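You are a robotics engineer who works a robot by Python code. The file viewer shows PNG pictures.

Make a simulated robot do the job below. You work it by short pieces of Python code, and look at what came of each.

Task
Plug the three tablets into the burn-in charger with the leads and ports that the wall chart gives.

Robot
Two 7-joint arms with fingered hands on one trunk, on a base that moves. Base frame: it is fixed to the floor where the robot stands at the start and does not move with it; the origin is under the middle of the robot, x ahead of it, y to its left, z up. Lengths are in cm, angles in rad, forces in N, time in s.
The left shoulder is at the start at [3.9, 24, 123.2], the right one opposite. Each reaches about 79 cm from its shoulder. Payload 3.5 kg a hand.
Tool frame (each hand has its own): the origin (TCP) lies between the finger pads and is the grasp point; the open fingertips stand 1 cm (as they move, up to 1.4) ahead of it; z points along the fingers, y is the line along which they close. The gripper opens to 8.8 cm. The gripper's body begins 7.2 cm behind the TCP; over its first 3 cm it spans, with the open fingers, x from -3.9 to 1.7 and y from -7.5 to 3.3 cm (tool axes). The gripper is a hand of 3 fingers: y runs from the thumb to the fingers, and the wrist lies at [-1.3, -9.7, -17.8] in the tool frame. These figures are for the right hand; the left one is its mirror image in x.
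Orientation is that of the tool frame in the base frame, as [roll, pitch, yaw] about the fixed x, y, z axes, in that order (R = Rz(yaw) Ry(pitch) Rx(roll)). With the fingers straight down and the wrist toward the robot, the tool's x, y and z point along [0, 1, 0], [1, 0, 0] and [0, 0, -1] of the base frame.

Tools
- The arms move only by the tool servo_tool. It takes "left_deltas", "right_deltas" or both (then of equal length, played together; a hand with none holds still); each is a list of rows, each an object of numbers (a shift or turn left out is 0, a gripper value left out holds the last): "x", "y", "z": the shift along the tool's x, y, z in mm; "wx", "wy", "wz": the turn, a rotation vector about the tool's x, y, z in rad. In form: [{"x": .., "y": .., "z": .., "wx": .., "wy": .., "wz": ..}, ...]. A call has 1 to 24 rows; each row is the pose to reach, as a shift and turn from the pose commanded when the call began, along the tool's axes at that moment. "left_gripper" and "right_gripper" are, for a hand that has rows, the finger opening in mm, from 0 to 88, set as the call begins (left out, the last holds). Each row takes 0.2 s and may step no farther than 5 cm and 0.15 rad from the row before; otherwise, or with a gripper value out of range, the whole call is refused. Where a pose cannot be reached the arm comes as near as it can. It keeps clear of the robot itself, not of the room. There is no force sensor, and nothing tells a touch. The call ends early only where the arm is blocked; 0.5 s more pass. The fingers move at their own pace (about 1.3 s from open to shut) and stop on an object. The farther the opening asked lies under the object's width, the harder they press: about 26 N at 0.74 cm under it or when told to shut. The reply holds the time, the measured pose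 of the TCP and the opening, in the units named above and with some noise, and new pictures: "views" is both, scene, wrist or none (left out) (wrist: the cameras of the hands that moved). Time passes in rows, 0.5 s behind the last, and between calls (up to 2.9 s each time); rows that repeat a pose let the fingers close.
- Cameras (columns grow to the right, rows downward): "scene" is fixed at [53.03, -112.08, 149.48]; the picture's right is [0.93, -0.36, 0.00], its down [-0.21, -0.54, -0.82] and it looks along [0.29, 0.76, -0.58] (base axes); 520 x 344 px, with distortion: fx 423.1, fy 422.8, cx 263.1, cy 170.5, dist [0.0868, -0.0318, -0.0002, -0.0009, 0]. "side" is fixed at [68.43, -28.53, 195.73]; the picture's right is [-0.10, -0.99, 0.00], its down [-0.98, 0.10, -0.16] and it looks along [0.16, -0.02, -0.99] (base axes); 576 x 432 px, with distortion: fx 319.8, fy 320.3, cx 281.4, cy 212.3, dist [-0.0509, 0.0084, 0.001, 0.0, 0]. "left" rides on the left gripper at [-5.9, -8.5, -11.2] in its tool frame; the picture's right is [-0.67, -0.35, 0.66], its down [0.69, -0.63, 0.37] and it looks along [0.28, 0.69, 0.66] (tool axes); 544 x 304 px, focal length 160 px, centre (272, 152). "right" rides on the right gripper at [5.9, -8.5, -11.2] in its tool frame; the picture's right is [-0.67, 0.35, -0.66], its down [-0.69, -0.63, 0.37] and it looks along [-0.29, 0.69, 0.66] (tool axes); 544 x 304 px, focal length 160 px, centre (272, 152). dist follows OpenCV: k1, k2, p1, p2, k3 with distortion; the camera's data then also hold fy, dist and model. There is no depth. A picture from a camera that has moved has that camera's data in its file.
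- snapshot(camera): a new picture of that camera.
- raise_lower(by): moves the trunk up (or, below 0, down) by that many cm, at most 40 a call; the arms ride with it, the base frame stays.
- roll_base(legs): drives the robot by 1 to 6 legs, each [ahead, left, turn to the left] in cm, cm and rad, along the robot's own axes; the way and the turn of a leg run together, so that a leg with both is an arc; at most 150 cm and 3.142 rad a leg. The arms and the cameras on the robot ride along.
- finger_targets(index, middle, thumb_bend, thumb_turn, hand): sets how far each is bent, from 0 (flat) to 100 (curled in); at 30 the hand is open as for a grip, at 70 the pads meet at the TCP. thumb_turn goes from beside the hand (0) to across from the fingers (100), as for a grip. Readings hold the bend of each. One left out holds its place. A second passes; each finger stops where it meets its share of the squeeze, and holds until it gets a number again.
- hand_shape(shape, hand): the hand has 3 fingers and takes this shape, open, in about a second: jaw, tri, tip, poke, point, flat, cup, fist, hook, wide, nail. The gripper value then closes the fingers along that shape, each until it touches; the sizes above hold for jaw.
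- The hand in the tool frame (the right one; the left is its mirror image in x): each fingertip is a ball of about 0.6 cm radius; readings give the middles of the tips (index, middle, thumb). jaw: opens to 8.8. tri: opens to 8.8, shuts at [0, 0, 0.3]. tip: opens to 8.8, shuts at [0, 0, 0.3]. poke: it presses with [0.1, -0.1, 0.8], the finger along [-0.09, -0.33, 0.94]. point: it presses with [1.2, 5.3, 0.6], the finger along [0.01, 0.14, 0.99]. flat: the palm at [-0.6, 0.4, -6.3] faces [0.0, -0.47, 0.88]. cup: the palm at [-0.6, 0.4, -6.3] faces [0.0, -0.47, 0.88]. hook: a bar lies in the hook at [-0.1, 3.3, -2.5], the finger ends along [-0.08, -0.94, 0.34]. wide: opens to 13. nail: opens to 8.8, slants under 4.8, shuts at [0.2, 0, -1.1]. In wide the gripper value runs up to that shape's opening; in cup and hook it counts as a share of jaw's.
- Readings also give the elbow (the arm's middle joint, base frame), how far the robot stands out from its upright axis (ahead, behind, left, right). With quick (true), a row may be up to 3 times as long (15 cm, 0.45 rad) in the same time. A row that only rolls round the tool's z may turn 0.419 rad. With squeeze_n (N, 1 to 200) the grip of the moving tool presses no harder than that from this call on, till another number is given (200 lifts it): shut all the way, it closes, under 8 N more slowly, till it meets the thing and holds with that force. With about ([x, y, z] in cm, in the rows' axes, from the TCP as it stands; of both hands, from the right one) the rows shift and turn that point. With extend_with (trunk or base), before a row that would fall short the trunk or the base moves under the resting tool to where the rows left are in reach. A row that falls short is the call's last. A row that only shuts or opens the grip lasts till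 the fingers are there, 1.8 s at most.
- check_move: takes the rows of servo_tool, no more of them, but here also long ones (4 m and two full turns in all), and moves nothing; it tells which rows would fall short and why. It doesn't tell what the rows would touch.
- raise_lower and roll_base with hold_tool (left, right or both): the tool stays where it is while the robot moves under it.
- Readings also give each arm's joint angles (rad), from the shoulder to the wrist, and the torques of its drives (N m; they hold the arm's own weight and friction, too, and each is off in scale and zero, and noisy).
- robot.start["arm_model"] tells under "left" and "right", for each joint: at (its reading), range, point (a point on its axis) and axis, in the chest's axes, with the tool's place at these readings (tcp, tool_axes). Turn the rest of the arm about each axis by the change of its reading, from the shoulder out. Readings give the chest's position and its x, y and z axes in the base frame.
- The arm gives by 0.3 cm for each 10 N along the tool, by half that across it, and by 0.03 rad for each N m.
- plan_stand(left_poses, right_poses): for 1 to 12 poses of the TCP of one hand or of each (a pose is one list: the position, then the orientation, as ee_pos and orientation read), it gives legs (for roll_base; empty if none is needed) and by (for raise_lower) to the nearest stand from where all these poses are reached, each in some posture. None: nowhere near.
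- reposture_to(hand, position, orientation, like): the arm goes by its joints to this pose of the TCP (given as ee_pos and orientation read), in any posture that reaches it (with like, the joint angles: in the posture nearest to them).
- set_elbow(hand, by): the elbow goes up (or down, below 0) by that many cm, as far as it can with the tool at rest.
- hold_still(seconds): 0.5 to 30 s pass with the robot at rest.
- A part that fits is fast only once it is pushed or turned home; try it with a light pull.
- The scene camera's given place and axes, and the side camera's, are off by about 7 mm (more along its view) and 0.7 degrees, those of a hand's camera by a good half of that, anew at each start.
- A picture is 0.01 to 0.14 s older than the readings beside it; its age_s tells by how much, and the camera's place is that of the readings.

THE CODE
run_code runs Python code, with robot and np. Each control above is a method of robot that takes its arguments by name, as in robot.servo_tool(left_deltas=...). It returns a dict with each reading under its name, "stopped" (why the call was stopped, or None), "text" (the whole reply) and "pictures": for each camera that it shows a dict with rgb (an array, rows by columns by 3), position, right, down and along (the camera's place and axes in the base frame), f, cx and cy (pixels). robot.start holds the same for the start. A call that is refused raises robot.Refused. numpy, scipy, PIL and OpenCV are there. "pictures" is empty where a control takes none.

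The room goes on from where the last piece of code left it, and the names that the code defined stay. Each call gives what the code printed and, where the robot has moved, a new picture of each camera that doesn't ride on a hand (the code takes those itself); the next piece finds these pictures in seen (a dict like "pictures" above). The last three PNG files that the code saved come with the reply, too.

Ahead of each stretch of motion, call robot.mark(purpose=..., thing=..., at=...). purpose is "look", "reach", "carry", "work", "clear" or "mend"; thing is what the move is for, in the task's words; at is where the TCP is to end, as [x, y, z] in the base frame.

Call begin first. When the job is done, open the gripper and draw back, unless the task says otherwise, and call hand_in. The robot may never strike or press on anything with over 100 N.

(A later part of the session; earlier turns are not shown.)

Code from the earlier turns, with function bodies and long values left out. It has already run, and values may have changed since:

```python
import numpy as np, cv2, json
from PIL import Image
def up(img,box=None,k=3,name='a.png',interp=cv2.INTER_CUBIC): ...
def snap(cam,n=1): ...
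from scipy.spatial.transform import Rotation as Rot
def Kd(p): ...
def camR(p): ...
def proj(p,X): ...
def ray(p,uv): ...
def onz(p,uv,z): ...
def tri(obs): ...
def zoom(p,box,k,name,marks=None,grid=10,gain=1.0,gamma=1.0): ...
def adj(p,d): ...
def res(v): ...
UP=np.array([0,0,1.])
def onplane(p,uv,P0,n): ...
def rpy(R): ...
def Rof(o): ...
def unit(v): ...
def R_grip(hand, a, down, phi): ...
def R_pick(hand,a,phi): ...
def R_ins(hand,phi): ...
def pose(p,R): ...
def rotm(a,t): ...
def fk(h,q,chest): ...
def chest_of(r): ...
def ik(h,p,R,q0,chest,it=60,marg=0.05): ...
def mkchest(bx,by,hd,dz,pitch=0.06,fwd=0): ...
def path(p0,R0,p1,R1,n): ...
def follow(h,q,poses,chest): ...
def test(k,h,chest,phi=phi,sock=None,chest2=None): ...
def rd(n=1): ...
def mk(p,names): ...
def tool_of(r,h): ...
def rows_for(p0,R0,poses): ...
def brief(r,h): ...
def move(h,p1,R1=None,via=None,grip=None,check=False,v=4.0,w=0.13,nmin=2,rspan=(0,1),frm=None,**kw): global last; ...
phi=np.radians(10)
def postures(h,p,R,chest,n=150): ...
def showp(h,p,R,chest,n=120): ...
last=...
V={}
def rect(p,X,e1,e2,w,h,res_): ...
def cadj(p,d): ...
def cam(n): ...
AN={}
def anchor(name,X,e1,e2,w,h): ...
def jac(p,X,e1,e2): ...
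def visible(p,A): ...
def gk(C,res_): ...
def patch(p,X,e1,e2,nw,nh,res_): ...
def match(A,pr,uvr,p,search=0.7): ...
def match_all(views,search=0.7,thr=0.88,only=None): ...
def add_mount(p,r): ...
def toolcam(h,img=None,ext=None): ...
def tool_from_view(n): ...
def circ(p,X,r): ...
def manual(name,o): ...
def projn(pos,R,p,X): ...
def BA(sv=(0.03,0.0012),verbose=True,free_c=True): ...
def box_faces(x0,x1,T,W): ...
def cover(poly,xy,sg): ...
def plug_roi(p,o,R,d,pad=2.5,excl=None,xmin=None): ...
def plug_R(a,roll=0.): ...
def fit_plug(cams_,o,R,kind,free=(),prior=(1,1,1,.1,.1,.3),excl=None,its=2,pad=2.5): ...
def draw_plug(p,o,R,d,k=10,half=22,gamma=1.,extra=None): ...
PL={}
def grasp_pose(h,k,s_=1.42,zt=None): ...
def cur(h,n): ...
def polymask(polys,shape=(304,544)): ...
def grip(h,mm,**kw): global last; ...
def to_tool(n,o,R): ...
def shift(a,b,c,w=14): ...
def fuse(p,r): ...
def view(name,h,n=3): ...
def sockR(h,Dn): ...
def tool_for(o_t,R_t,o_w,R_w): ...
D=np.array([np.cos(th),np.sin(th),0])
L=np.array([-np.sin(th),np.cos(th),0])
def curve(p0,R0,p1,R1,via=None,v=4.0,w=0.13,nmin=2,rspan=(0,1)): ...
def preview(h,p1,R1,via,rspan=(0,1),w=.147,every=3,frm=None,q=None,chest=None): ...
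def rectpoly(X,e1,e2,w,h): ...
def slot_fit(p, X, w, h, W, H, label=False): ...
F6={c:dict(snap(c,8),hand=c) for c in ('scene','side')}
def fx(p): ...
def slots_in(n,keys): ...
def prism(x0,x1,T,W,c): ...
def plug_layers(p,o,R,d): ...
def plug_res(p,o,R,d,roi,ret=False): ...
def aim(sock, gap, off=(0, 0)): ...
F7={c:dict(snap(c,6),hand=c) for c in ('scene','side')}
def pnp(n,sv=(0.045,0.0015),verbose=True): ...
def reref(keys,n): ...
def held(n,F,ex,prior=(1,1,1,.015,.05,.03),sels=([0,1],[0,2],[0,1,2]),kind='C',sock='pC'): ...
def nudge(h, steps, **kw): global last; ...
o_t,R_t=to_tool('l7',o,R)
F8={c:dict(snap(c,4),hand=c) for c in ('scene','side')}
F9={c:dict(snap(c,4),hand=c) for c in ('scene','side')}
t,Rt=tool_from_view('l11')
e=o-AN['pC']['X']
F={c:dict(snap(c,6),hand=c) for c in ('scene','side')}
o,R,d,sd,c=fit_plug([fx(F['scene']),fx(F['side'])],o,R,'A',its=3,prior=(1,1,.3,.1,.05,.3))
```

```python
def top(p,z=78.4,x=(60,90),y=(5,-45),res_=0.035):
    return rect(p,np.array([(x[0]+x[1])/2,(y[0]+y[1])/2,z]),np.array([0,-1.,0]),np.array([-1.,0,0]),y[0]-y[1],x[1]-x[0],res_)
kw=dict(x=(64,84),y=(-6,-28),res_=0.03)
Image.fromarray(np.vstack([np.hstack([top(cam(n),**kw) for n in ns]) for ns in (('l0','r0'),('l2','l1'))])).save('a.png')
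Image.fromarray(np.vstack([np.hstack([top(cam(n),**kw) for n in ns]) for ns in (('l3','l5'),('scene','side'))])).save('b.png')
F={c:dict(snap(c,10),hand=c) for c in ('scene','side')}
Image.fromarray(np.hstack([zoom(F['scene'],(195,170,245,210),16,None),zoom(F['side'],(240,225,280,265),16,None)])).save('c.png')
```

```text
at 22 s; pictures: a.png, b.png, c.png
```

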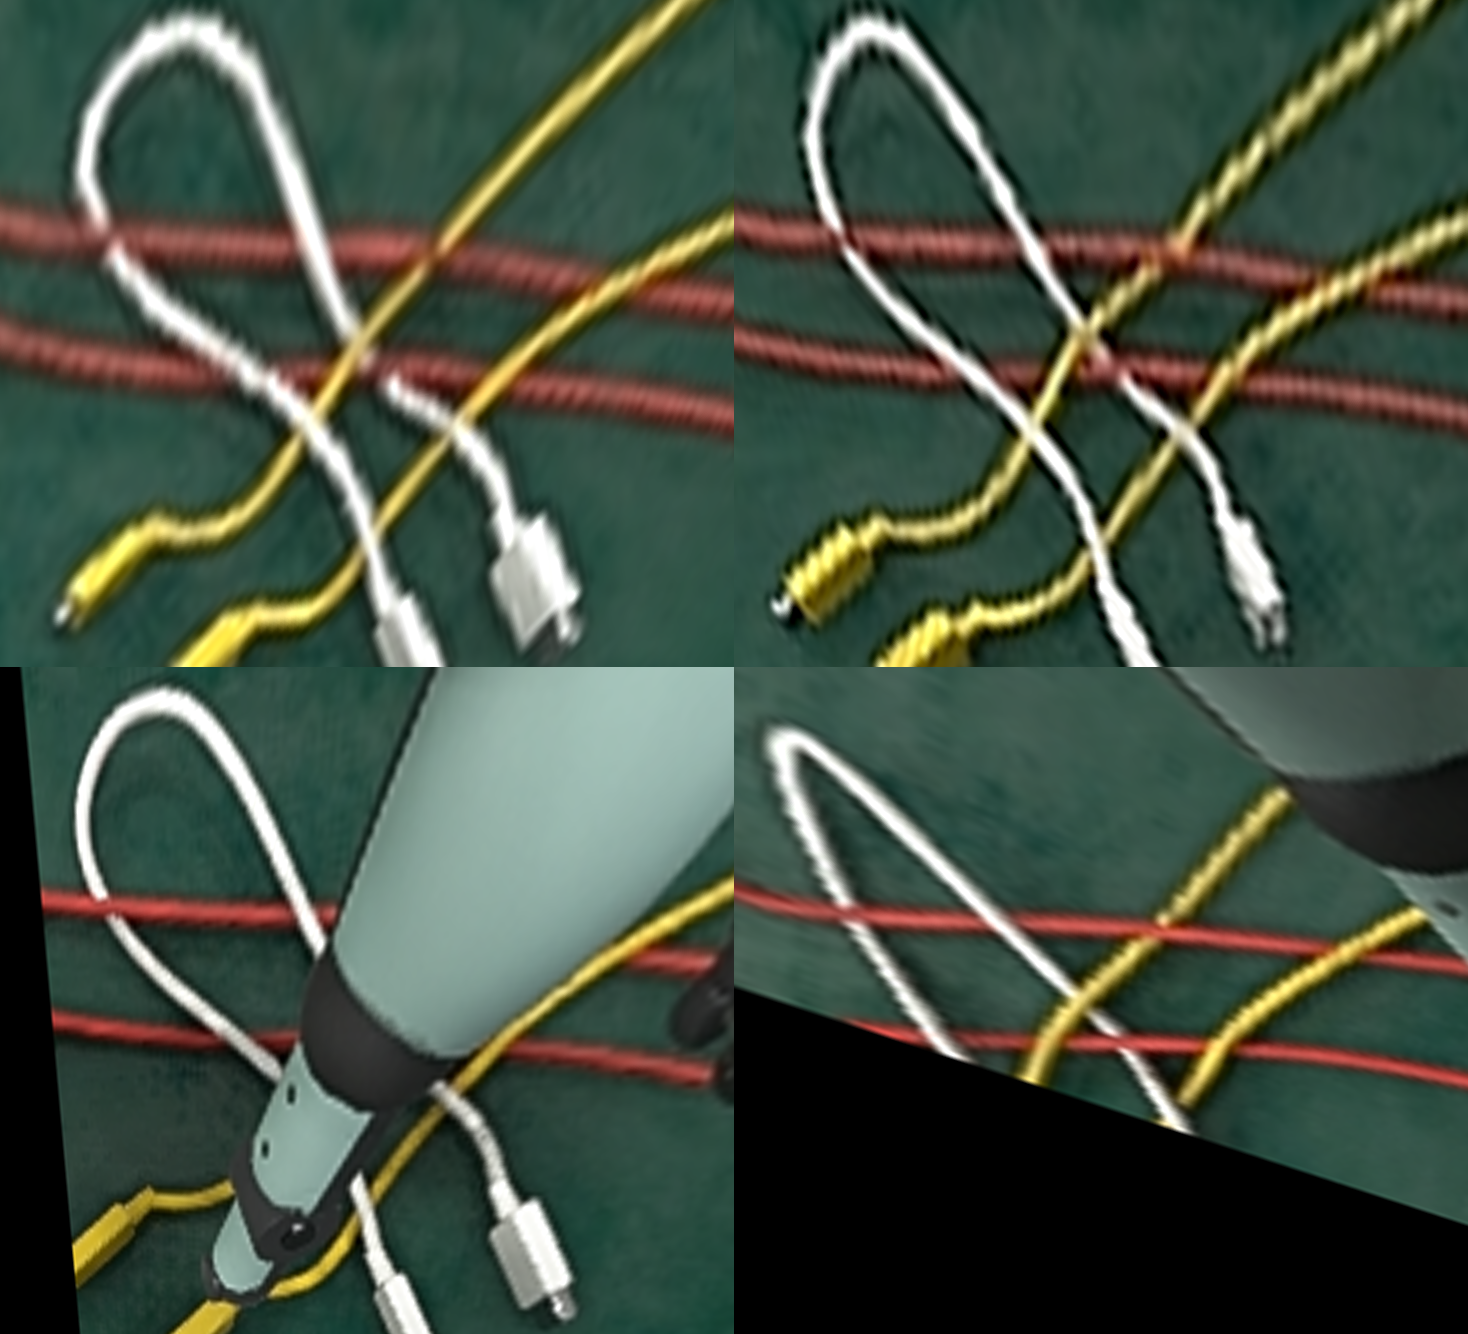

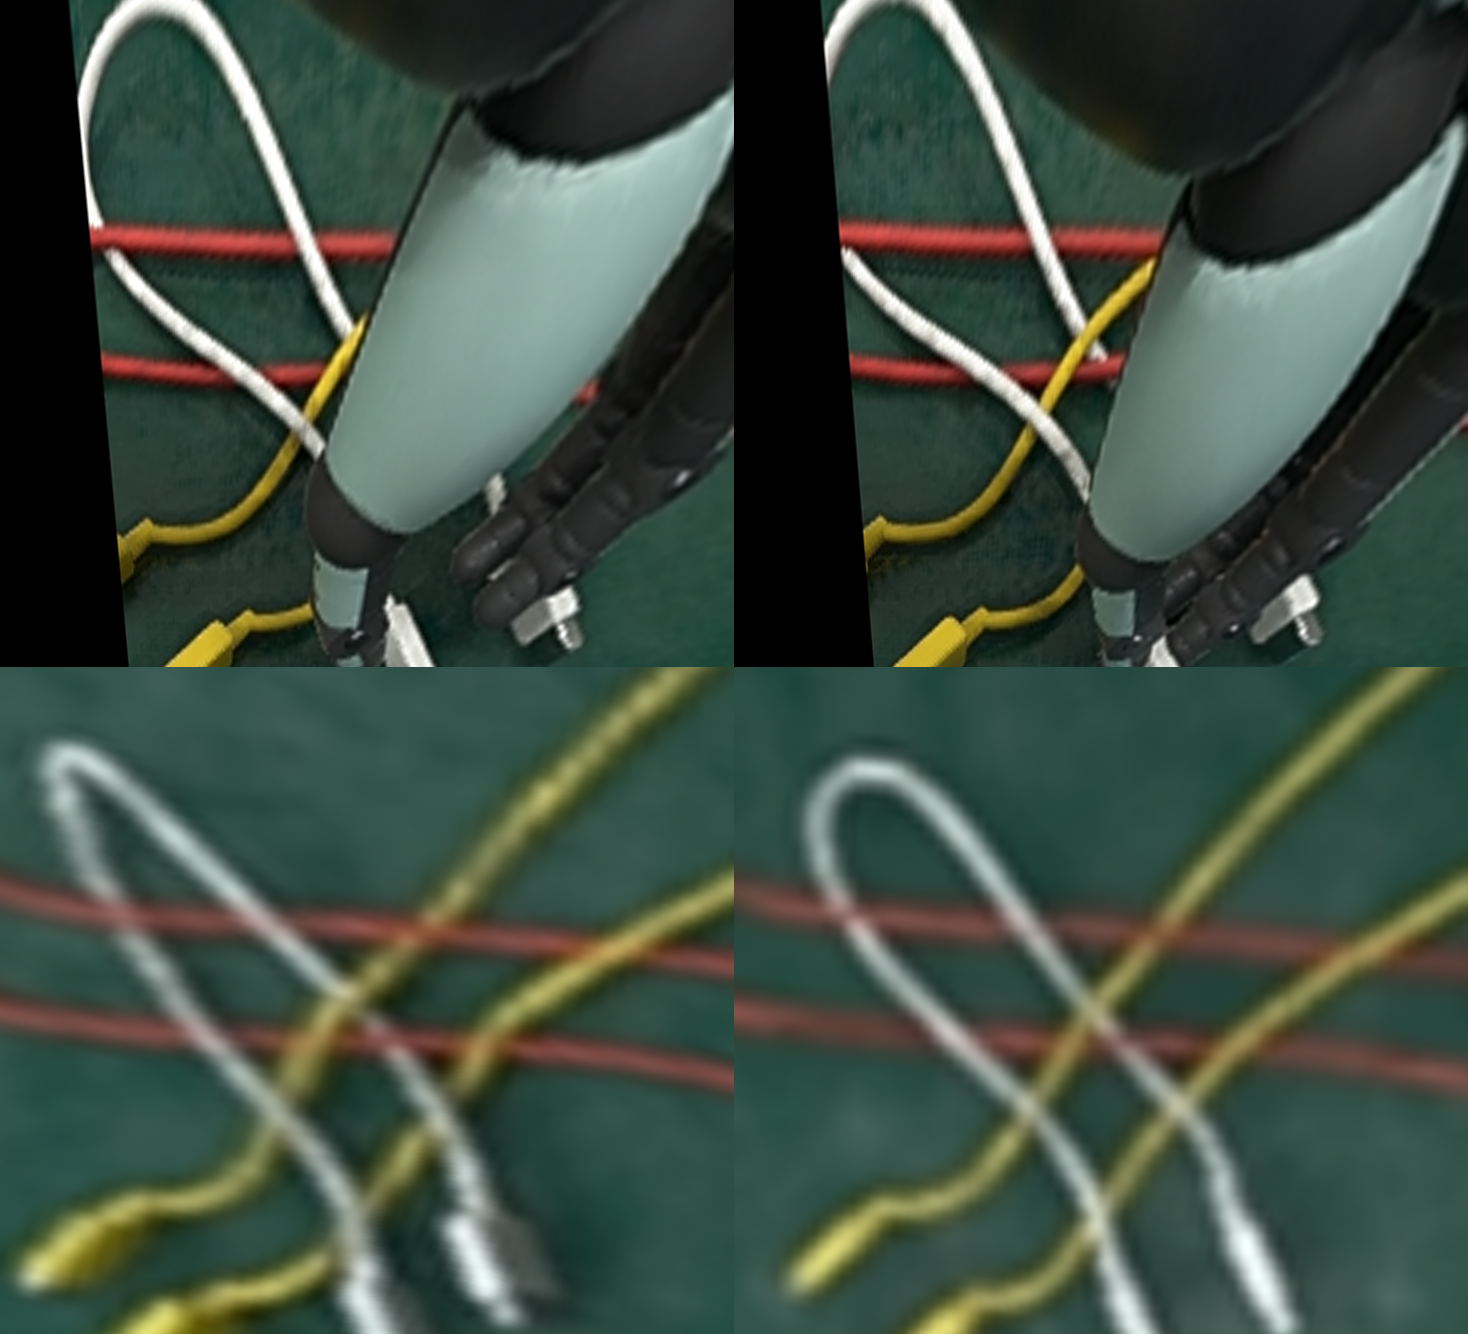

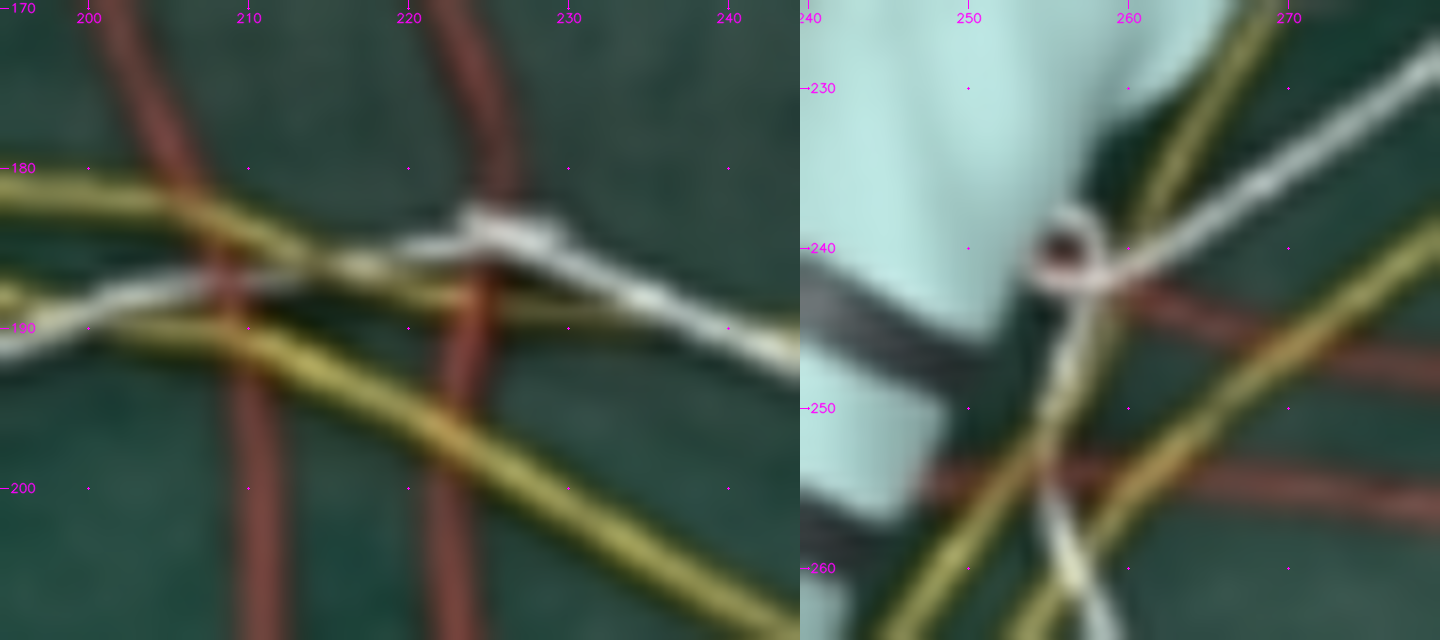

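```python
def leave(h,p1,R1,via_up=6,out=3.0,grip_mm=18,check=False,via=None):
    # open, slide the fingers off the plug along the tool, then curve up and away
    global last
    p0,R0=tool_of(last,h); z=R0[:,2]
    first=[(p0,R0),(p0,R0),(p0-z*0.5,R0),(p0-z*1.6,R0),(p0-z*out+UP*0.2,R0)]
    s0=first[-1][0]
    ps=curve(s0,R0,np.array(p1,float),R1,via or [s0-z*1.5+UP*via_up],4,.147)
    if len(ps)>19:
        u=np.linspace(0,1,20)[1:]; idx=u*(len(ps))-1
        full=[(s0,R0)]+ps; rv=Rot.from_matrix(R1@R0.T).as_rotvec()
        pp=np.array([x[0] for x in full]); ps=[(np.array([np.interp(s_*len(ps),np.arange(len(full)),pp[:,k]) for k in range(3)]),Rot.from_rotvec(rv*s_).as_matrix()@R0) for s_ in u]
    rows=rows_for(p0,R0,first+ps)
    if check:
        q=np.array(last[h+'_joint angles']); ch=chest_of(last); sg=1 if h=='right' else -1
        for i,(p,R) in enumerate(first+ps):
            q,e,er,pts=ik(h,p,R,q,ch)
            if i%3==2 or i==len(rows)-1: print(i,p.round(1),'knuckle',(p+R@[0,3.9,-5]).round(1),'cam',(p+R@[5.9*sg,-8.5,-11.2]).round(0),'elb',pts[3].round(0),q.round(2),round(e+20*er,2))
        print(len(rows),robot.check_move(**{h+'_deltas':rows})['text']); return
    last=robot.servo_tool(**{h+'_deltas':rows,h+'_gripper':grip_mm}); brief(last,h)
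parkL=np.array([74,-19,91.]); RparkL=Rof([np.pi,0,1.3])
leave('left',parkL,RparkL,check=True)
st=last
for by in (5,10):
    ch=mkchest(29.5,by,0,-12.2,0.19,3.2)
    for k in ('yC','rC','yA'): test(k,'right',ch,phi)
```

```text
2 [ 89.6 -36.9  82.9] knuckle [ 88.1 -31.9  79.4] cam [ 93. -25.  92.] elb [59. -7. 93.] [ 0.83  0.73 -0.59  1.47  1.89 -1.22  2.63] 0.01
5 [ 88.9 -34.5  83.6] knuckle [ 88.1 -29.1  80.4] cam [ 92. -24.  94.] elb [58. -5. 94.] [ 0.82  0.79 -0.57  1.49  1.93 -1.29  2.53] 0.0
8 [ 88.5 -33.8  85. ] knuckle [ 89.7 -27.9  82.9] cam [ 92. -26.  98.] elb [60. -5. 97.] [ 0.91  0.83 -0.6   1.5   1.91 -1.43  2.34] 0.0
11 [ 87.1 -32.2  86.8] knuckle [ 90.1 -26.6  86.3] cam [ 90. -28. 101.] elb [60. -4. 99.] [ 0.96  0.89 -0.61  1.59  1.87 -1.55  2.16] 0.0
14 [ 84.5 -29.4  88.5] knuckle [ 88.7 -24.8  89.7] cam [ 85. -28. 104.] elb [ 59.  -2. 100.] [ 0.94  0.99 -0.6   1.76  1.82 -1.63  1.97] 0.0
17 [ 80.7 -25.6  89.8] knuckle [ 85.6 -22.7  92.6] cam [ 78. -27. 105.] elb [ 56.   1. 102.] [ 0.86  1.14 -0.52  1.98  1.74 -1.65  1.75] 0.0
20 [ 76.9 -21.8  90.6] knuckle [ 81.6 -20.8  94.8] cam [ 70. -25. 104.] elb [ 51.   4. 104.] [ 0.68  1.29 -0.39  2.2   1.63 -1.58  1.47] 0.0
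23 [ 74. -19.  91.] knuckle [ 77.8 -20.   96. ] cam [ 64. -22. 102.] elb [ 46.   6. 105.] [ 0.42  1.4  -0.19  2.38  1.46 -1.43  1.14] 0.0
24 every row is in reach
left fingertips at the last pose, as now bent (base frame): [[74.4, -19.5, 90.7], [74.8, -18.2, 90.7], [73.2, -18.8, 90.7]]
yC right pick 0.0 [ 0.35  0.92 -0.52  2.33  1.23 -1.33  0.71] elb [ 45. -41.  92.]
        ins  0.0 [ 0.85  0.89 -0.59  1.11  2.42 -1.46  2.12] elb [ 57. -38.  97.]
rC right pick 0.0 [ 0.81  0.46 -0.8   1.9   0.83 -1.95  1.99] elb [ 58. -27.  89.]
        ins  0.0 [ 0.78  0.21 -0.13  1.31  1.64 -1.68  2.57] elb [ 57. -22.  87.]
yA right pick 0.0 [ 0.21  1.02 -0.42  2.4   1.28 -1.25  0.6 ] elb [ 41. -44.  93.]
        ins  36.32 [ 0.75  1.22  0.95  0.09  1.11 -2.01  1.51] elb [ 49. -45. 101.]
yC right pick 0.0 [ 0.23  1.03 -0.38  2.3   1.35 -1.22  0.52] elb [ 42. -39.  94.]
        ins  0.0 [ 0.89  0.95 -0.65  0.98  2.57 -1.55  2.01] elb [ 57. -34.  99.]
rC right pick 0.0 [ 0.73  0.58 -0.72  1.98  0.85 -1.88  1.89] elb [ 55. -26.  89.]
        ins  0.0 [ 0.76  0.34 -0.13  1.32  1.76 -1.7   2.54] elb [ 57. -20.  88.]
yA right pick 0.0 [ 0.06  1.12 -0.25  2.35  1.43 -1.14  0.37] elb [ 38. -41.  96.]
        ins  41.76 [ 0.55  1.16  1.03  0.38  1.26 -2.21  1.65] elb [ 48. -42. 107.]
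at 22 s; pictures: scene, side
```

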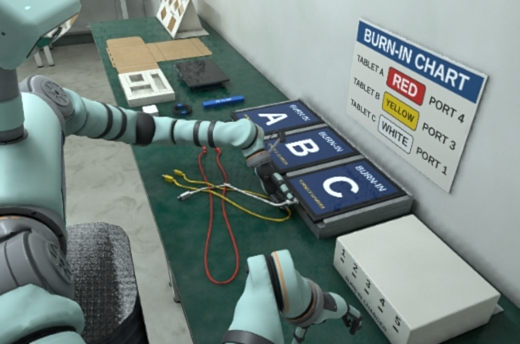

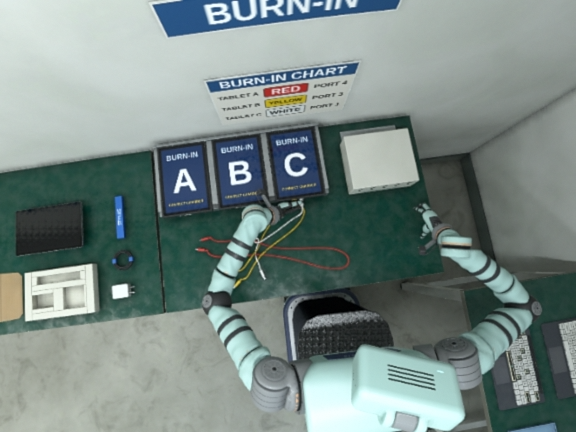

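```python
def spheres(h,g=0.):
    S=np.array([[.5,.6+g/2,.3,.6],[-.9,.6+g/2,.3,.6],[0,-.6-g/2,.3,.6],[.7,1.7+g/2,-.9,.7],[-1.1,1.7+g/2,-.9,.7],[.9,2.6+g/3,-2.6,.8],[-1.3,2.6+g/3,-2.6,.8],[1.1,2.6,-6,.9],[-1.5,2.6,-6,.9],
       [0,-2.5-g/3,-1.5,.8],[-.3,-3.3,-5,1.3],[-.6,.6,-8.5,2.5],[-1,-3,-11,3],[-1.2,-6.5,-13.5,4],[-1.3,-9.7,-17.8,4.5],[5.9,-8.5,-11.2,2.5]])
    if h=='left': S[:,0]*=-1
    return S
def boxes():
    c=AN['pB']['X']; k=AN['port3']['X']
    return {'tray':(c@D,c@D+29,c@L-31.5,c@L+31.5,70,83.7),'charger':(k@D,k@D+21,k@L-12.2,k@L+12.2,70,86.8),'table':(56.2,130,-90,150,74,78.0)}
def clear(h,p,R,g=0.,pts=None):
    S=spheres(h,g); X=p+S[:,:3]@R.T; r=S[:,3]
    if pts is not None:
        X=np.r_[X,[pts[3]+(pts[5]-pts[3])*s_ for s_ in (0,.3,.6)]]; r=np.r_[r,[5.5,5,4.5]]
    Q=np.stack([X@D,X@L,X[:,2]],1); out={}
    for k,b in boxes().items():
        lo=np.array(b[::2]);hi=np.array(b[1::2]); d=np.linalg.norm(np.maximum(np.maximum(lo-Q,Q-hi),0),axis=1)-r; out[k]=(round(float(d.min()),1),int(d.argmin()))
    return out
def audit(h,ps,g=0.,every=3,p0R0=None):
    q=np.array(last[h+'_joint angles']); ch=chest_of(last)
    for i,(p,R) in enumerate(ps):
        q,e,er,pts=ik(h,p,R,q,ch)
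        if i%every==every-1 or i==len(ps)-1: print(i,p.round(1),clear(h,p,R,g,pts),'elb',pts[3].round(0),q.round(2),round(e+20*er,2))
    print(len(ps),robot.check_move(**{h+'_deltas':rows_for(*(p0R0 or tool_of(last,h)),ps)})['text'].split('\n')[0])
def play(h,ps,frm=None,**kw):
    global last
    p0,R0=frm or tool_of(last,h)
    last=robot.servo_tool(**{h+'_deltas':rows_for(p0,R0,ps)},**kw); brief(last,h)
    p,R=tool_of(last,h); print('  err',(p-ps[-1][0]).round(2),Rot.from_matrix(R@ps[-1][1].T).as_rotvec().round(3))
def curve_n(p0,R0,p1,R1,via,n,e=.3,rspan=(0,1),ein=True):
    from math import comb
    cp=[p0]+[np.array(x,float) for x in via]+[np.array(p1,float)]; m=len(cp)-1
    u=np.linspace(0,1,n+1)[1:]; ss=(1-e)*u+e*((0.5-0.5*np.cos(np.pi*u)) if ein else np.sin(np.pi/2*u))
    rv=Rot.from_matrix(R1@R0.T).as_rotvec(); rs=np.clip((ss-rspan[0])/(rspan[1]-rspan[0]),0,1)
    return [(sum(comb(m,i)*s_**i*(1-s_)**(m-i)*cp[i] for i in range(m+1)),Rot.from_rotvec(rv*r_).as_matrix()@R0) for s_,r_ in zip(ss,rs)]
def steps(ps,p0R0):
    q=[p0R0]+ps
    return round(max(np.linalg.norm(a[0]-b[0]) for a,b in zip(q,q[1:])),2),round(max(Rot.from_matrix(a[1]@b[1].T).magnitude() for a,b in zip(q,q[1:])),3)
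def slide_off(h):
    p0,R0=tool_of(last,h); z=R0[:,2]
    return [(p0,R0),(p0-z*0.1,R0),(p0-z*1.0,R0),(p0-z*2.2+UP*.1,R0),(p0-z*2.9+UP*1.3,R0),(p0-z*3.2+UP*3.6-D*.3,R0)]
f=slide_off('left'); s0,R0=f[-1]
parkL=np.array([75,-19,91.]); RparkL=Rof([np.pi,0,1.4])
ps=f+curve_n(s0,R0,parkL,RparkL,[s0+UP*8-D*4],18,.2,ein=False)
print(steps(ps,tool_of(last,'left'))); audit('left',ps,1.8,2)
```

```text
(np.float64(2.37), 0.146)
1 [ 89.7 -37.3  82.9] {'tray': (0.4, 0), 'charger': (17.9, 2), 'table': (1.0, 5)} elb [59. -7. 93.] [ 0.83  0.73 -0.6   1.46  1.88 -1.21  2.63] 0.0
3 [ 89.2 -35.3  83.1] {'tray': (0.9, 0), 'charger': (19.9, 2), 'table': (1.3, 5)} elb [58. -6. 94.] [ 0.8   0.77 -0.57  1.49  1.92 -1.23  2.61] 0.0
5 [ 88.6 -34.4  86.7] {'tray': (1.5, 3), 'charger': (21.0, 2), 'table': (4.9, 5)} elb [58. -4. 95.] [ 0.82  0.85 -0.55  1.58  1.97 -1.26  2.69] 0.0
7 [ 87.5 -34.2  88.5] {'tray': (2.6, 5), 'charger': (21.4, 2), 'table': (6.9, 6)} elb [59. -4. 97.] [ 0.89  0.89 -0.58  1.62  1.97 -1.39  2.58] 0.0
9 [ 86.3 -33.5  89.9] {'tray': (4.5, 5), 'charger': (22.5, 2), 'table': (8.8, 6)} elb [60. -3. 99.] [ 0.95  0.93 -0.6   1.67  1.96 -1.51  2.47] 0.0
11 [ 84.9 -32.4  91. ] {'tray': (6.4, 5), 'charger': (24.1, 0), 'table': (10.3, 4)} elb [ 60.  -3. 101.] [ 0.99  0.98 -0.61  1.74  1.94 -1.61  2.35] 0.0
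13 [ 83.4 -30.8  91.7] {'tray': (8.1, 3), 'charger': (26.0, 0), 'table': (11.5, 4)} elb [ 60.  -2. 102.] [ 1.01  1.03 -0.61  1.83  1.9  -1.68  2.21] 0.0
15 [ 81.8 -28.9  92.1] {'tray': (9.6, 3), 'charger': (28.2, 0), 'table': (12.1, 1)} elb [ 59.  -1. 103.] [ 0.99  1.09 -0.59  1.93  1.84 -1.73  2.07] 0.0
17 [ 80.1 -26.8  92.2] {'tray': (10.9, 4), 'charger': (30.6, 0), 'table': (12.5, 1)} elb [ 57.   1. 104.] [ 0.94  1.15 -0.55  2.05  1.77 -1.75  1.91] 0.0
19 [ 78.4 -24.3  92. ] {'tray': (12.1, 4), 'charger': (33.1, 3), 'table': (12.6, 1)} elb [ 55.   3. 104.] [ 0.85  1.22 -0.49  2.16  1.68 -1.72  1.73] 0.0
21 [ 76.7 -21.7  91.6] {'tray': (13.3, 4), 'charger': (35.6, 5), 'table': (12.4, 1)} elb [ 52.   4. 104.] [ 0.71  1.3  -0.4   2.27  1.57 -1.65  1.52] 0.0
23 [ 75. -19.  91.] {'tray': (14.5, 4), 'charger': (38.1, 5), 'table': (12.1, 0)} elb [ 48.   6. 105.] [ 0.5   1.38 -0.27  2.36  1.43 -1.51  1.29] 0.0
24 every row is in reach
at 22 s; pictures: scene, side
```

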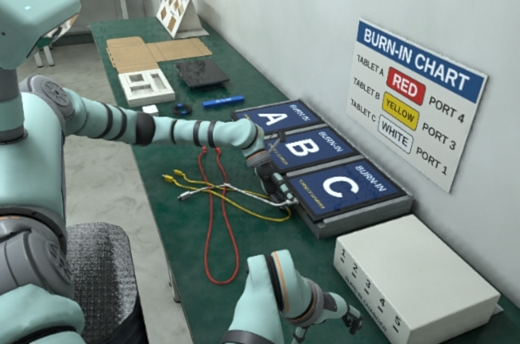

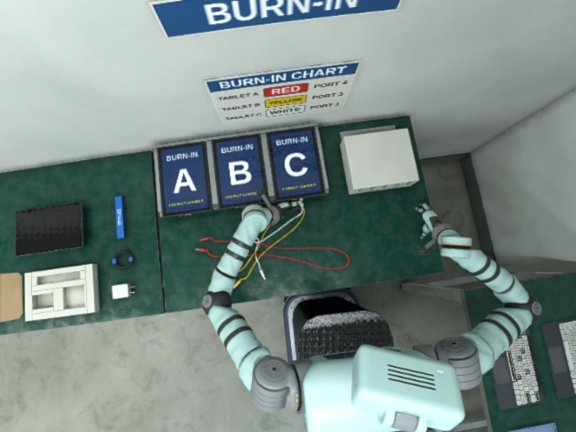

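```python
robot.mark(purpose='clear',thing='white lead, small plug in tablet C',at=[75,-19,91])
play('left',ps,left_gripper=20)
p=view('l12','left',3); up(p['rgb'],None,3,'a.png')
F={c:dict(snap(c,6),hand=c) for c in ('scene','side')}
Image.fromarray(np.hstack([zoom(F['scene'],(150,130,320,250),5,None),zoom(F['side'],(185,185,330,305),5,None)])).save('b.png')
```

```text
t 28.1 stopped None left [74.77, -18.86, 91.02] [3.141, 0.002, 1.4] gap 2.12 tips [[-0.52, 1.49, 0.41], [0.99, 1.63, 0.3], [-0.01, -1.74, 0.35]] 
  q [0.466, 1.365, -0.227, 2.37, 1.438, -1.525, 1.279] tau [5.99, 9.23, 4.8, 0.81, -0.29, 0.14, 0.04] elbow [46.69, 5.63, 104.49] chest [33.97, -46.75, 110.99]
  err [-0.23  0.14  0.02] [-0.002 -0.     0.   ]
at 28 s; pictures: scene, side, a.png, b.png
```

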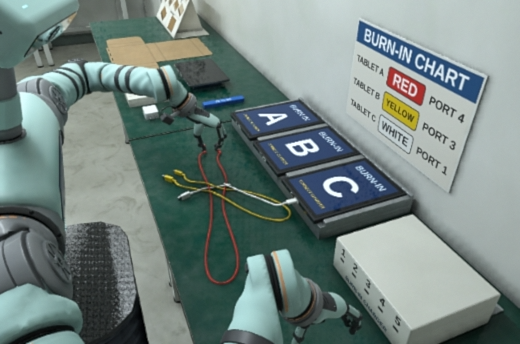

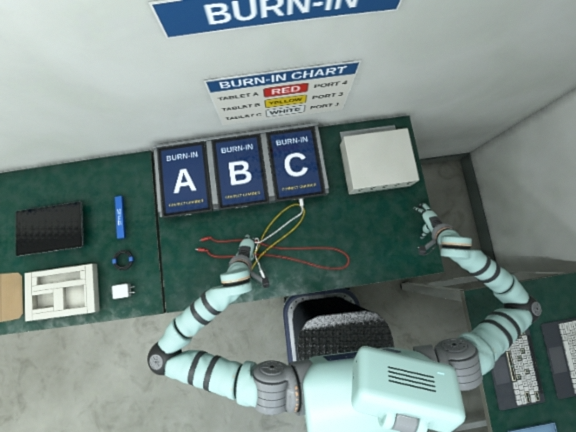

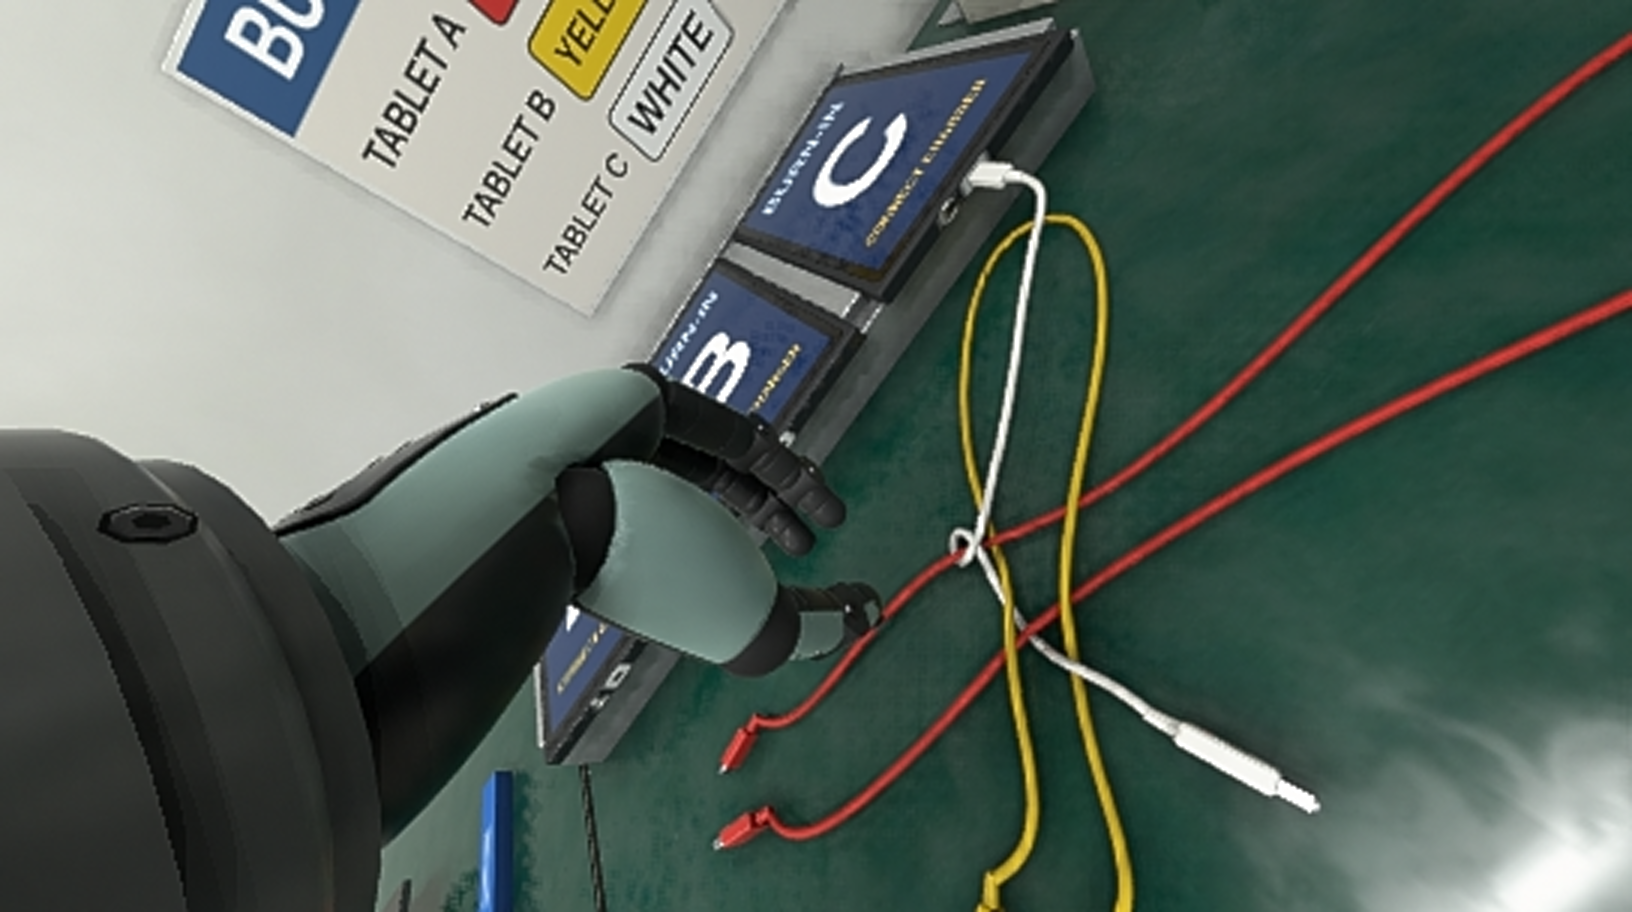

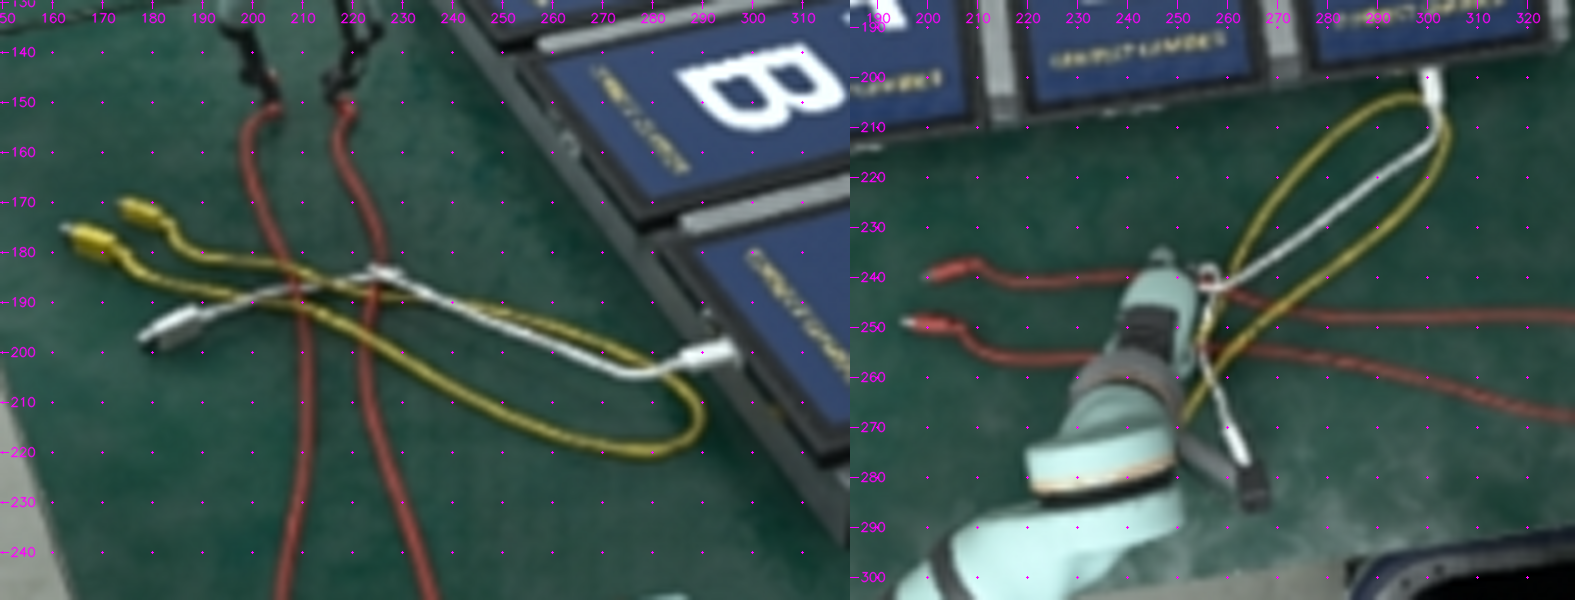

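```python
zoom(V['l12'],(300,160,380,235),16,'a.png',gamma=.8)
match_all(['l12'],0.5); pnp('l12')
robot.mark(purpose='reach',thing='yellow lead, small plug',at=[66.3,-9.1,79.1])
last=robot.roll_base(legs=[[-2.0,52.5,0]])
print(last['robot x, y, heading'],last['stopped']); brief(last,'right'); brief(last,'left')
p=view('r2','right',3); up(p['rgb'],None,3,'b.png')
```

```text
l12 ['sA2', 'cAFL', 'pA', 'sB1', 'cBFR', 'cBBR', 'letC', 'sC0', 'sC1', 'sC2', 'sC3', 'w02', 'w03', 'w12', 'w13', 'w23', 'sAt0', 'sBl1', 'sBl3', 'sCt1', 'sCt2', 'sCt3', 'sCt4', 'sCl0', 'sCl1', 'sCl2', 'sCl3'] [ 0.0464 -0.0008 -0.0215  0.0002 -0.0013 -0.0003] [0.1  1.52 0.13 0.19 0.47 1.71 0.11 0.17 0.12 0.08 0.08 0.05 0.05 0.1
 0.05 0.1  2.55 0.07 0.12 0.22 0.11 0.1  0.07 0.04 0.04 0.12 0.12]
[29.39, 5.68, -0.001] None
t 31.6 stopped None right [75.63, -24.2, 88.1] [-3.136, 0.004, 1.572] gap 8.74 tips [[0.42, 4.96, 0.16], [-0.91, 4.97, 0.26], [-0.02, -5.08, 0.18]] 
  q [0.464, 1.218, -0.246, 2.251, 1.326, -1.651, 1.365] tau [7.85, 9.93, 6.63, 1.23, -0.18, 0.23, 0.1] elbow [45.64, -45.23, 100.35] chest [31.95, 5.89, 110.94]
t 31.6 stopped None left [72.62, 33.73, 91.02] [3.141, 0.002, 1.4] gap 2.12 tips [[-0.52, 1.49, 0.41], [0.99, 1.63, 0.3], [-0.01, -1.74, 0.35]] 
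  q [0.469, 1.365, -0.227, 2.368, 1.44, -1.527, 1.281] tau [5.72, 9.03, 4.85, 0.47, -0.25, 0.16, 0.05] elbow [45.26, 58.2, 104.63] chest [31.95, 5.89, 110.94]
at 32 s; pictures: scene, side, a.png, b.png
```

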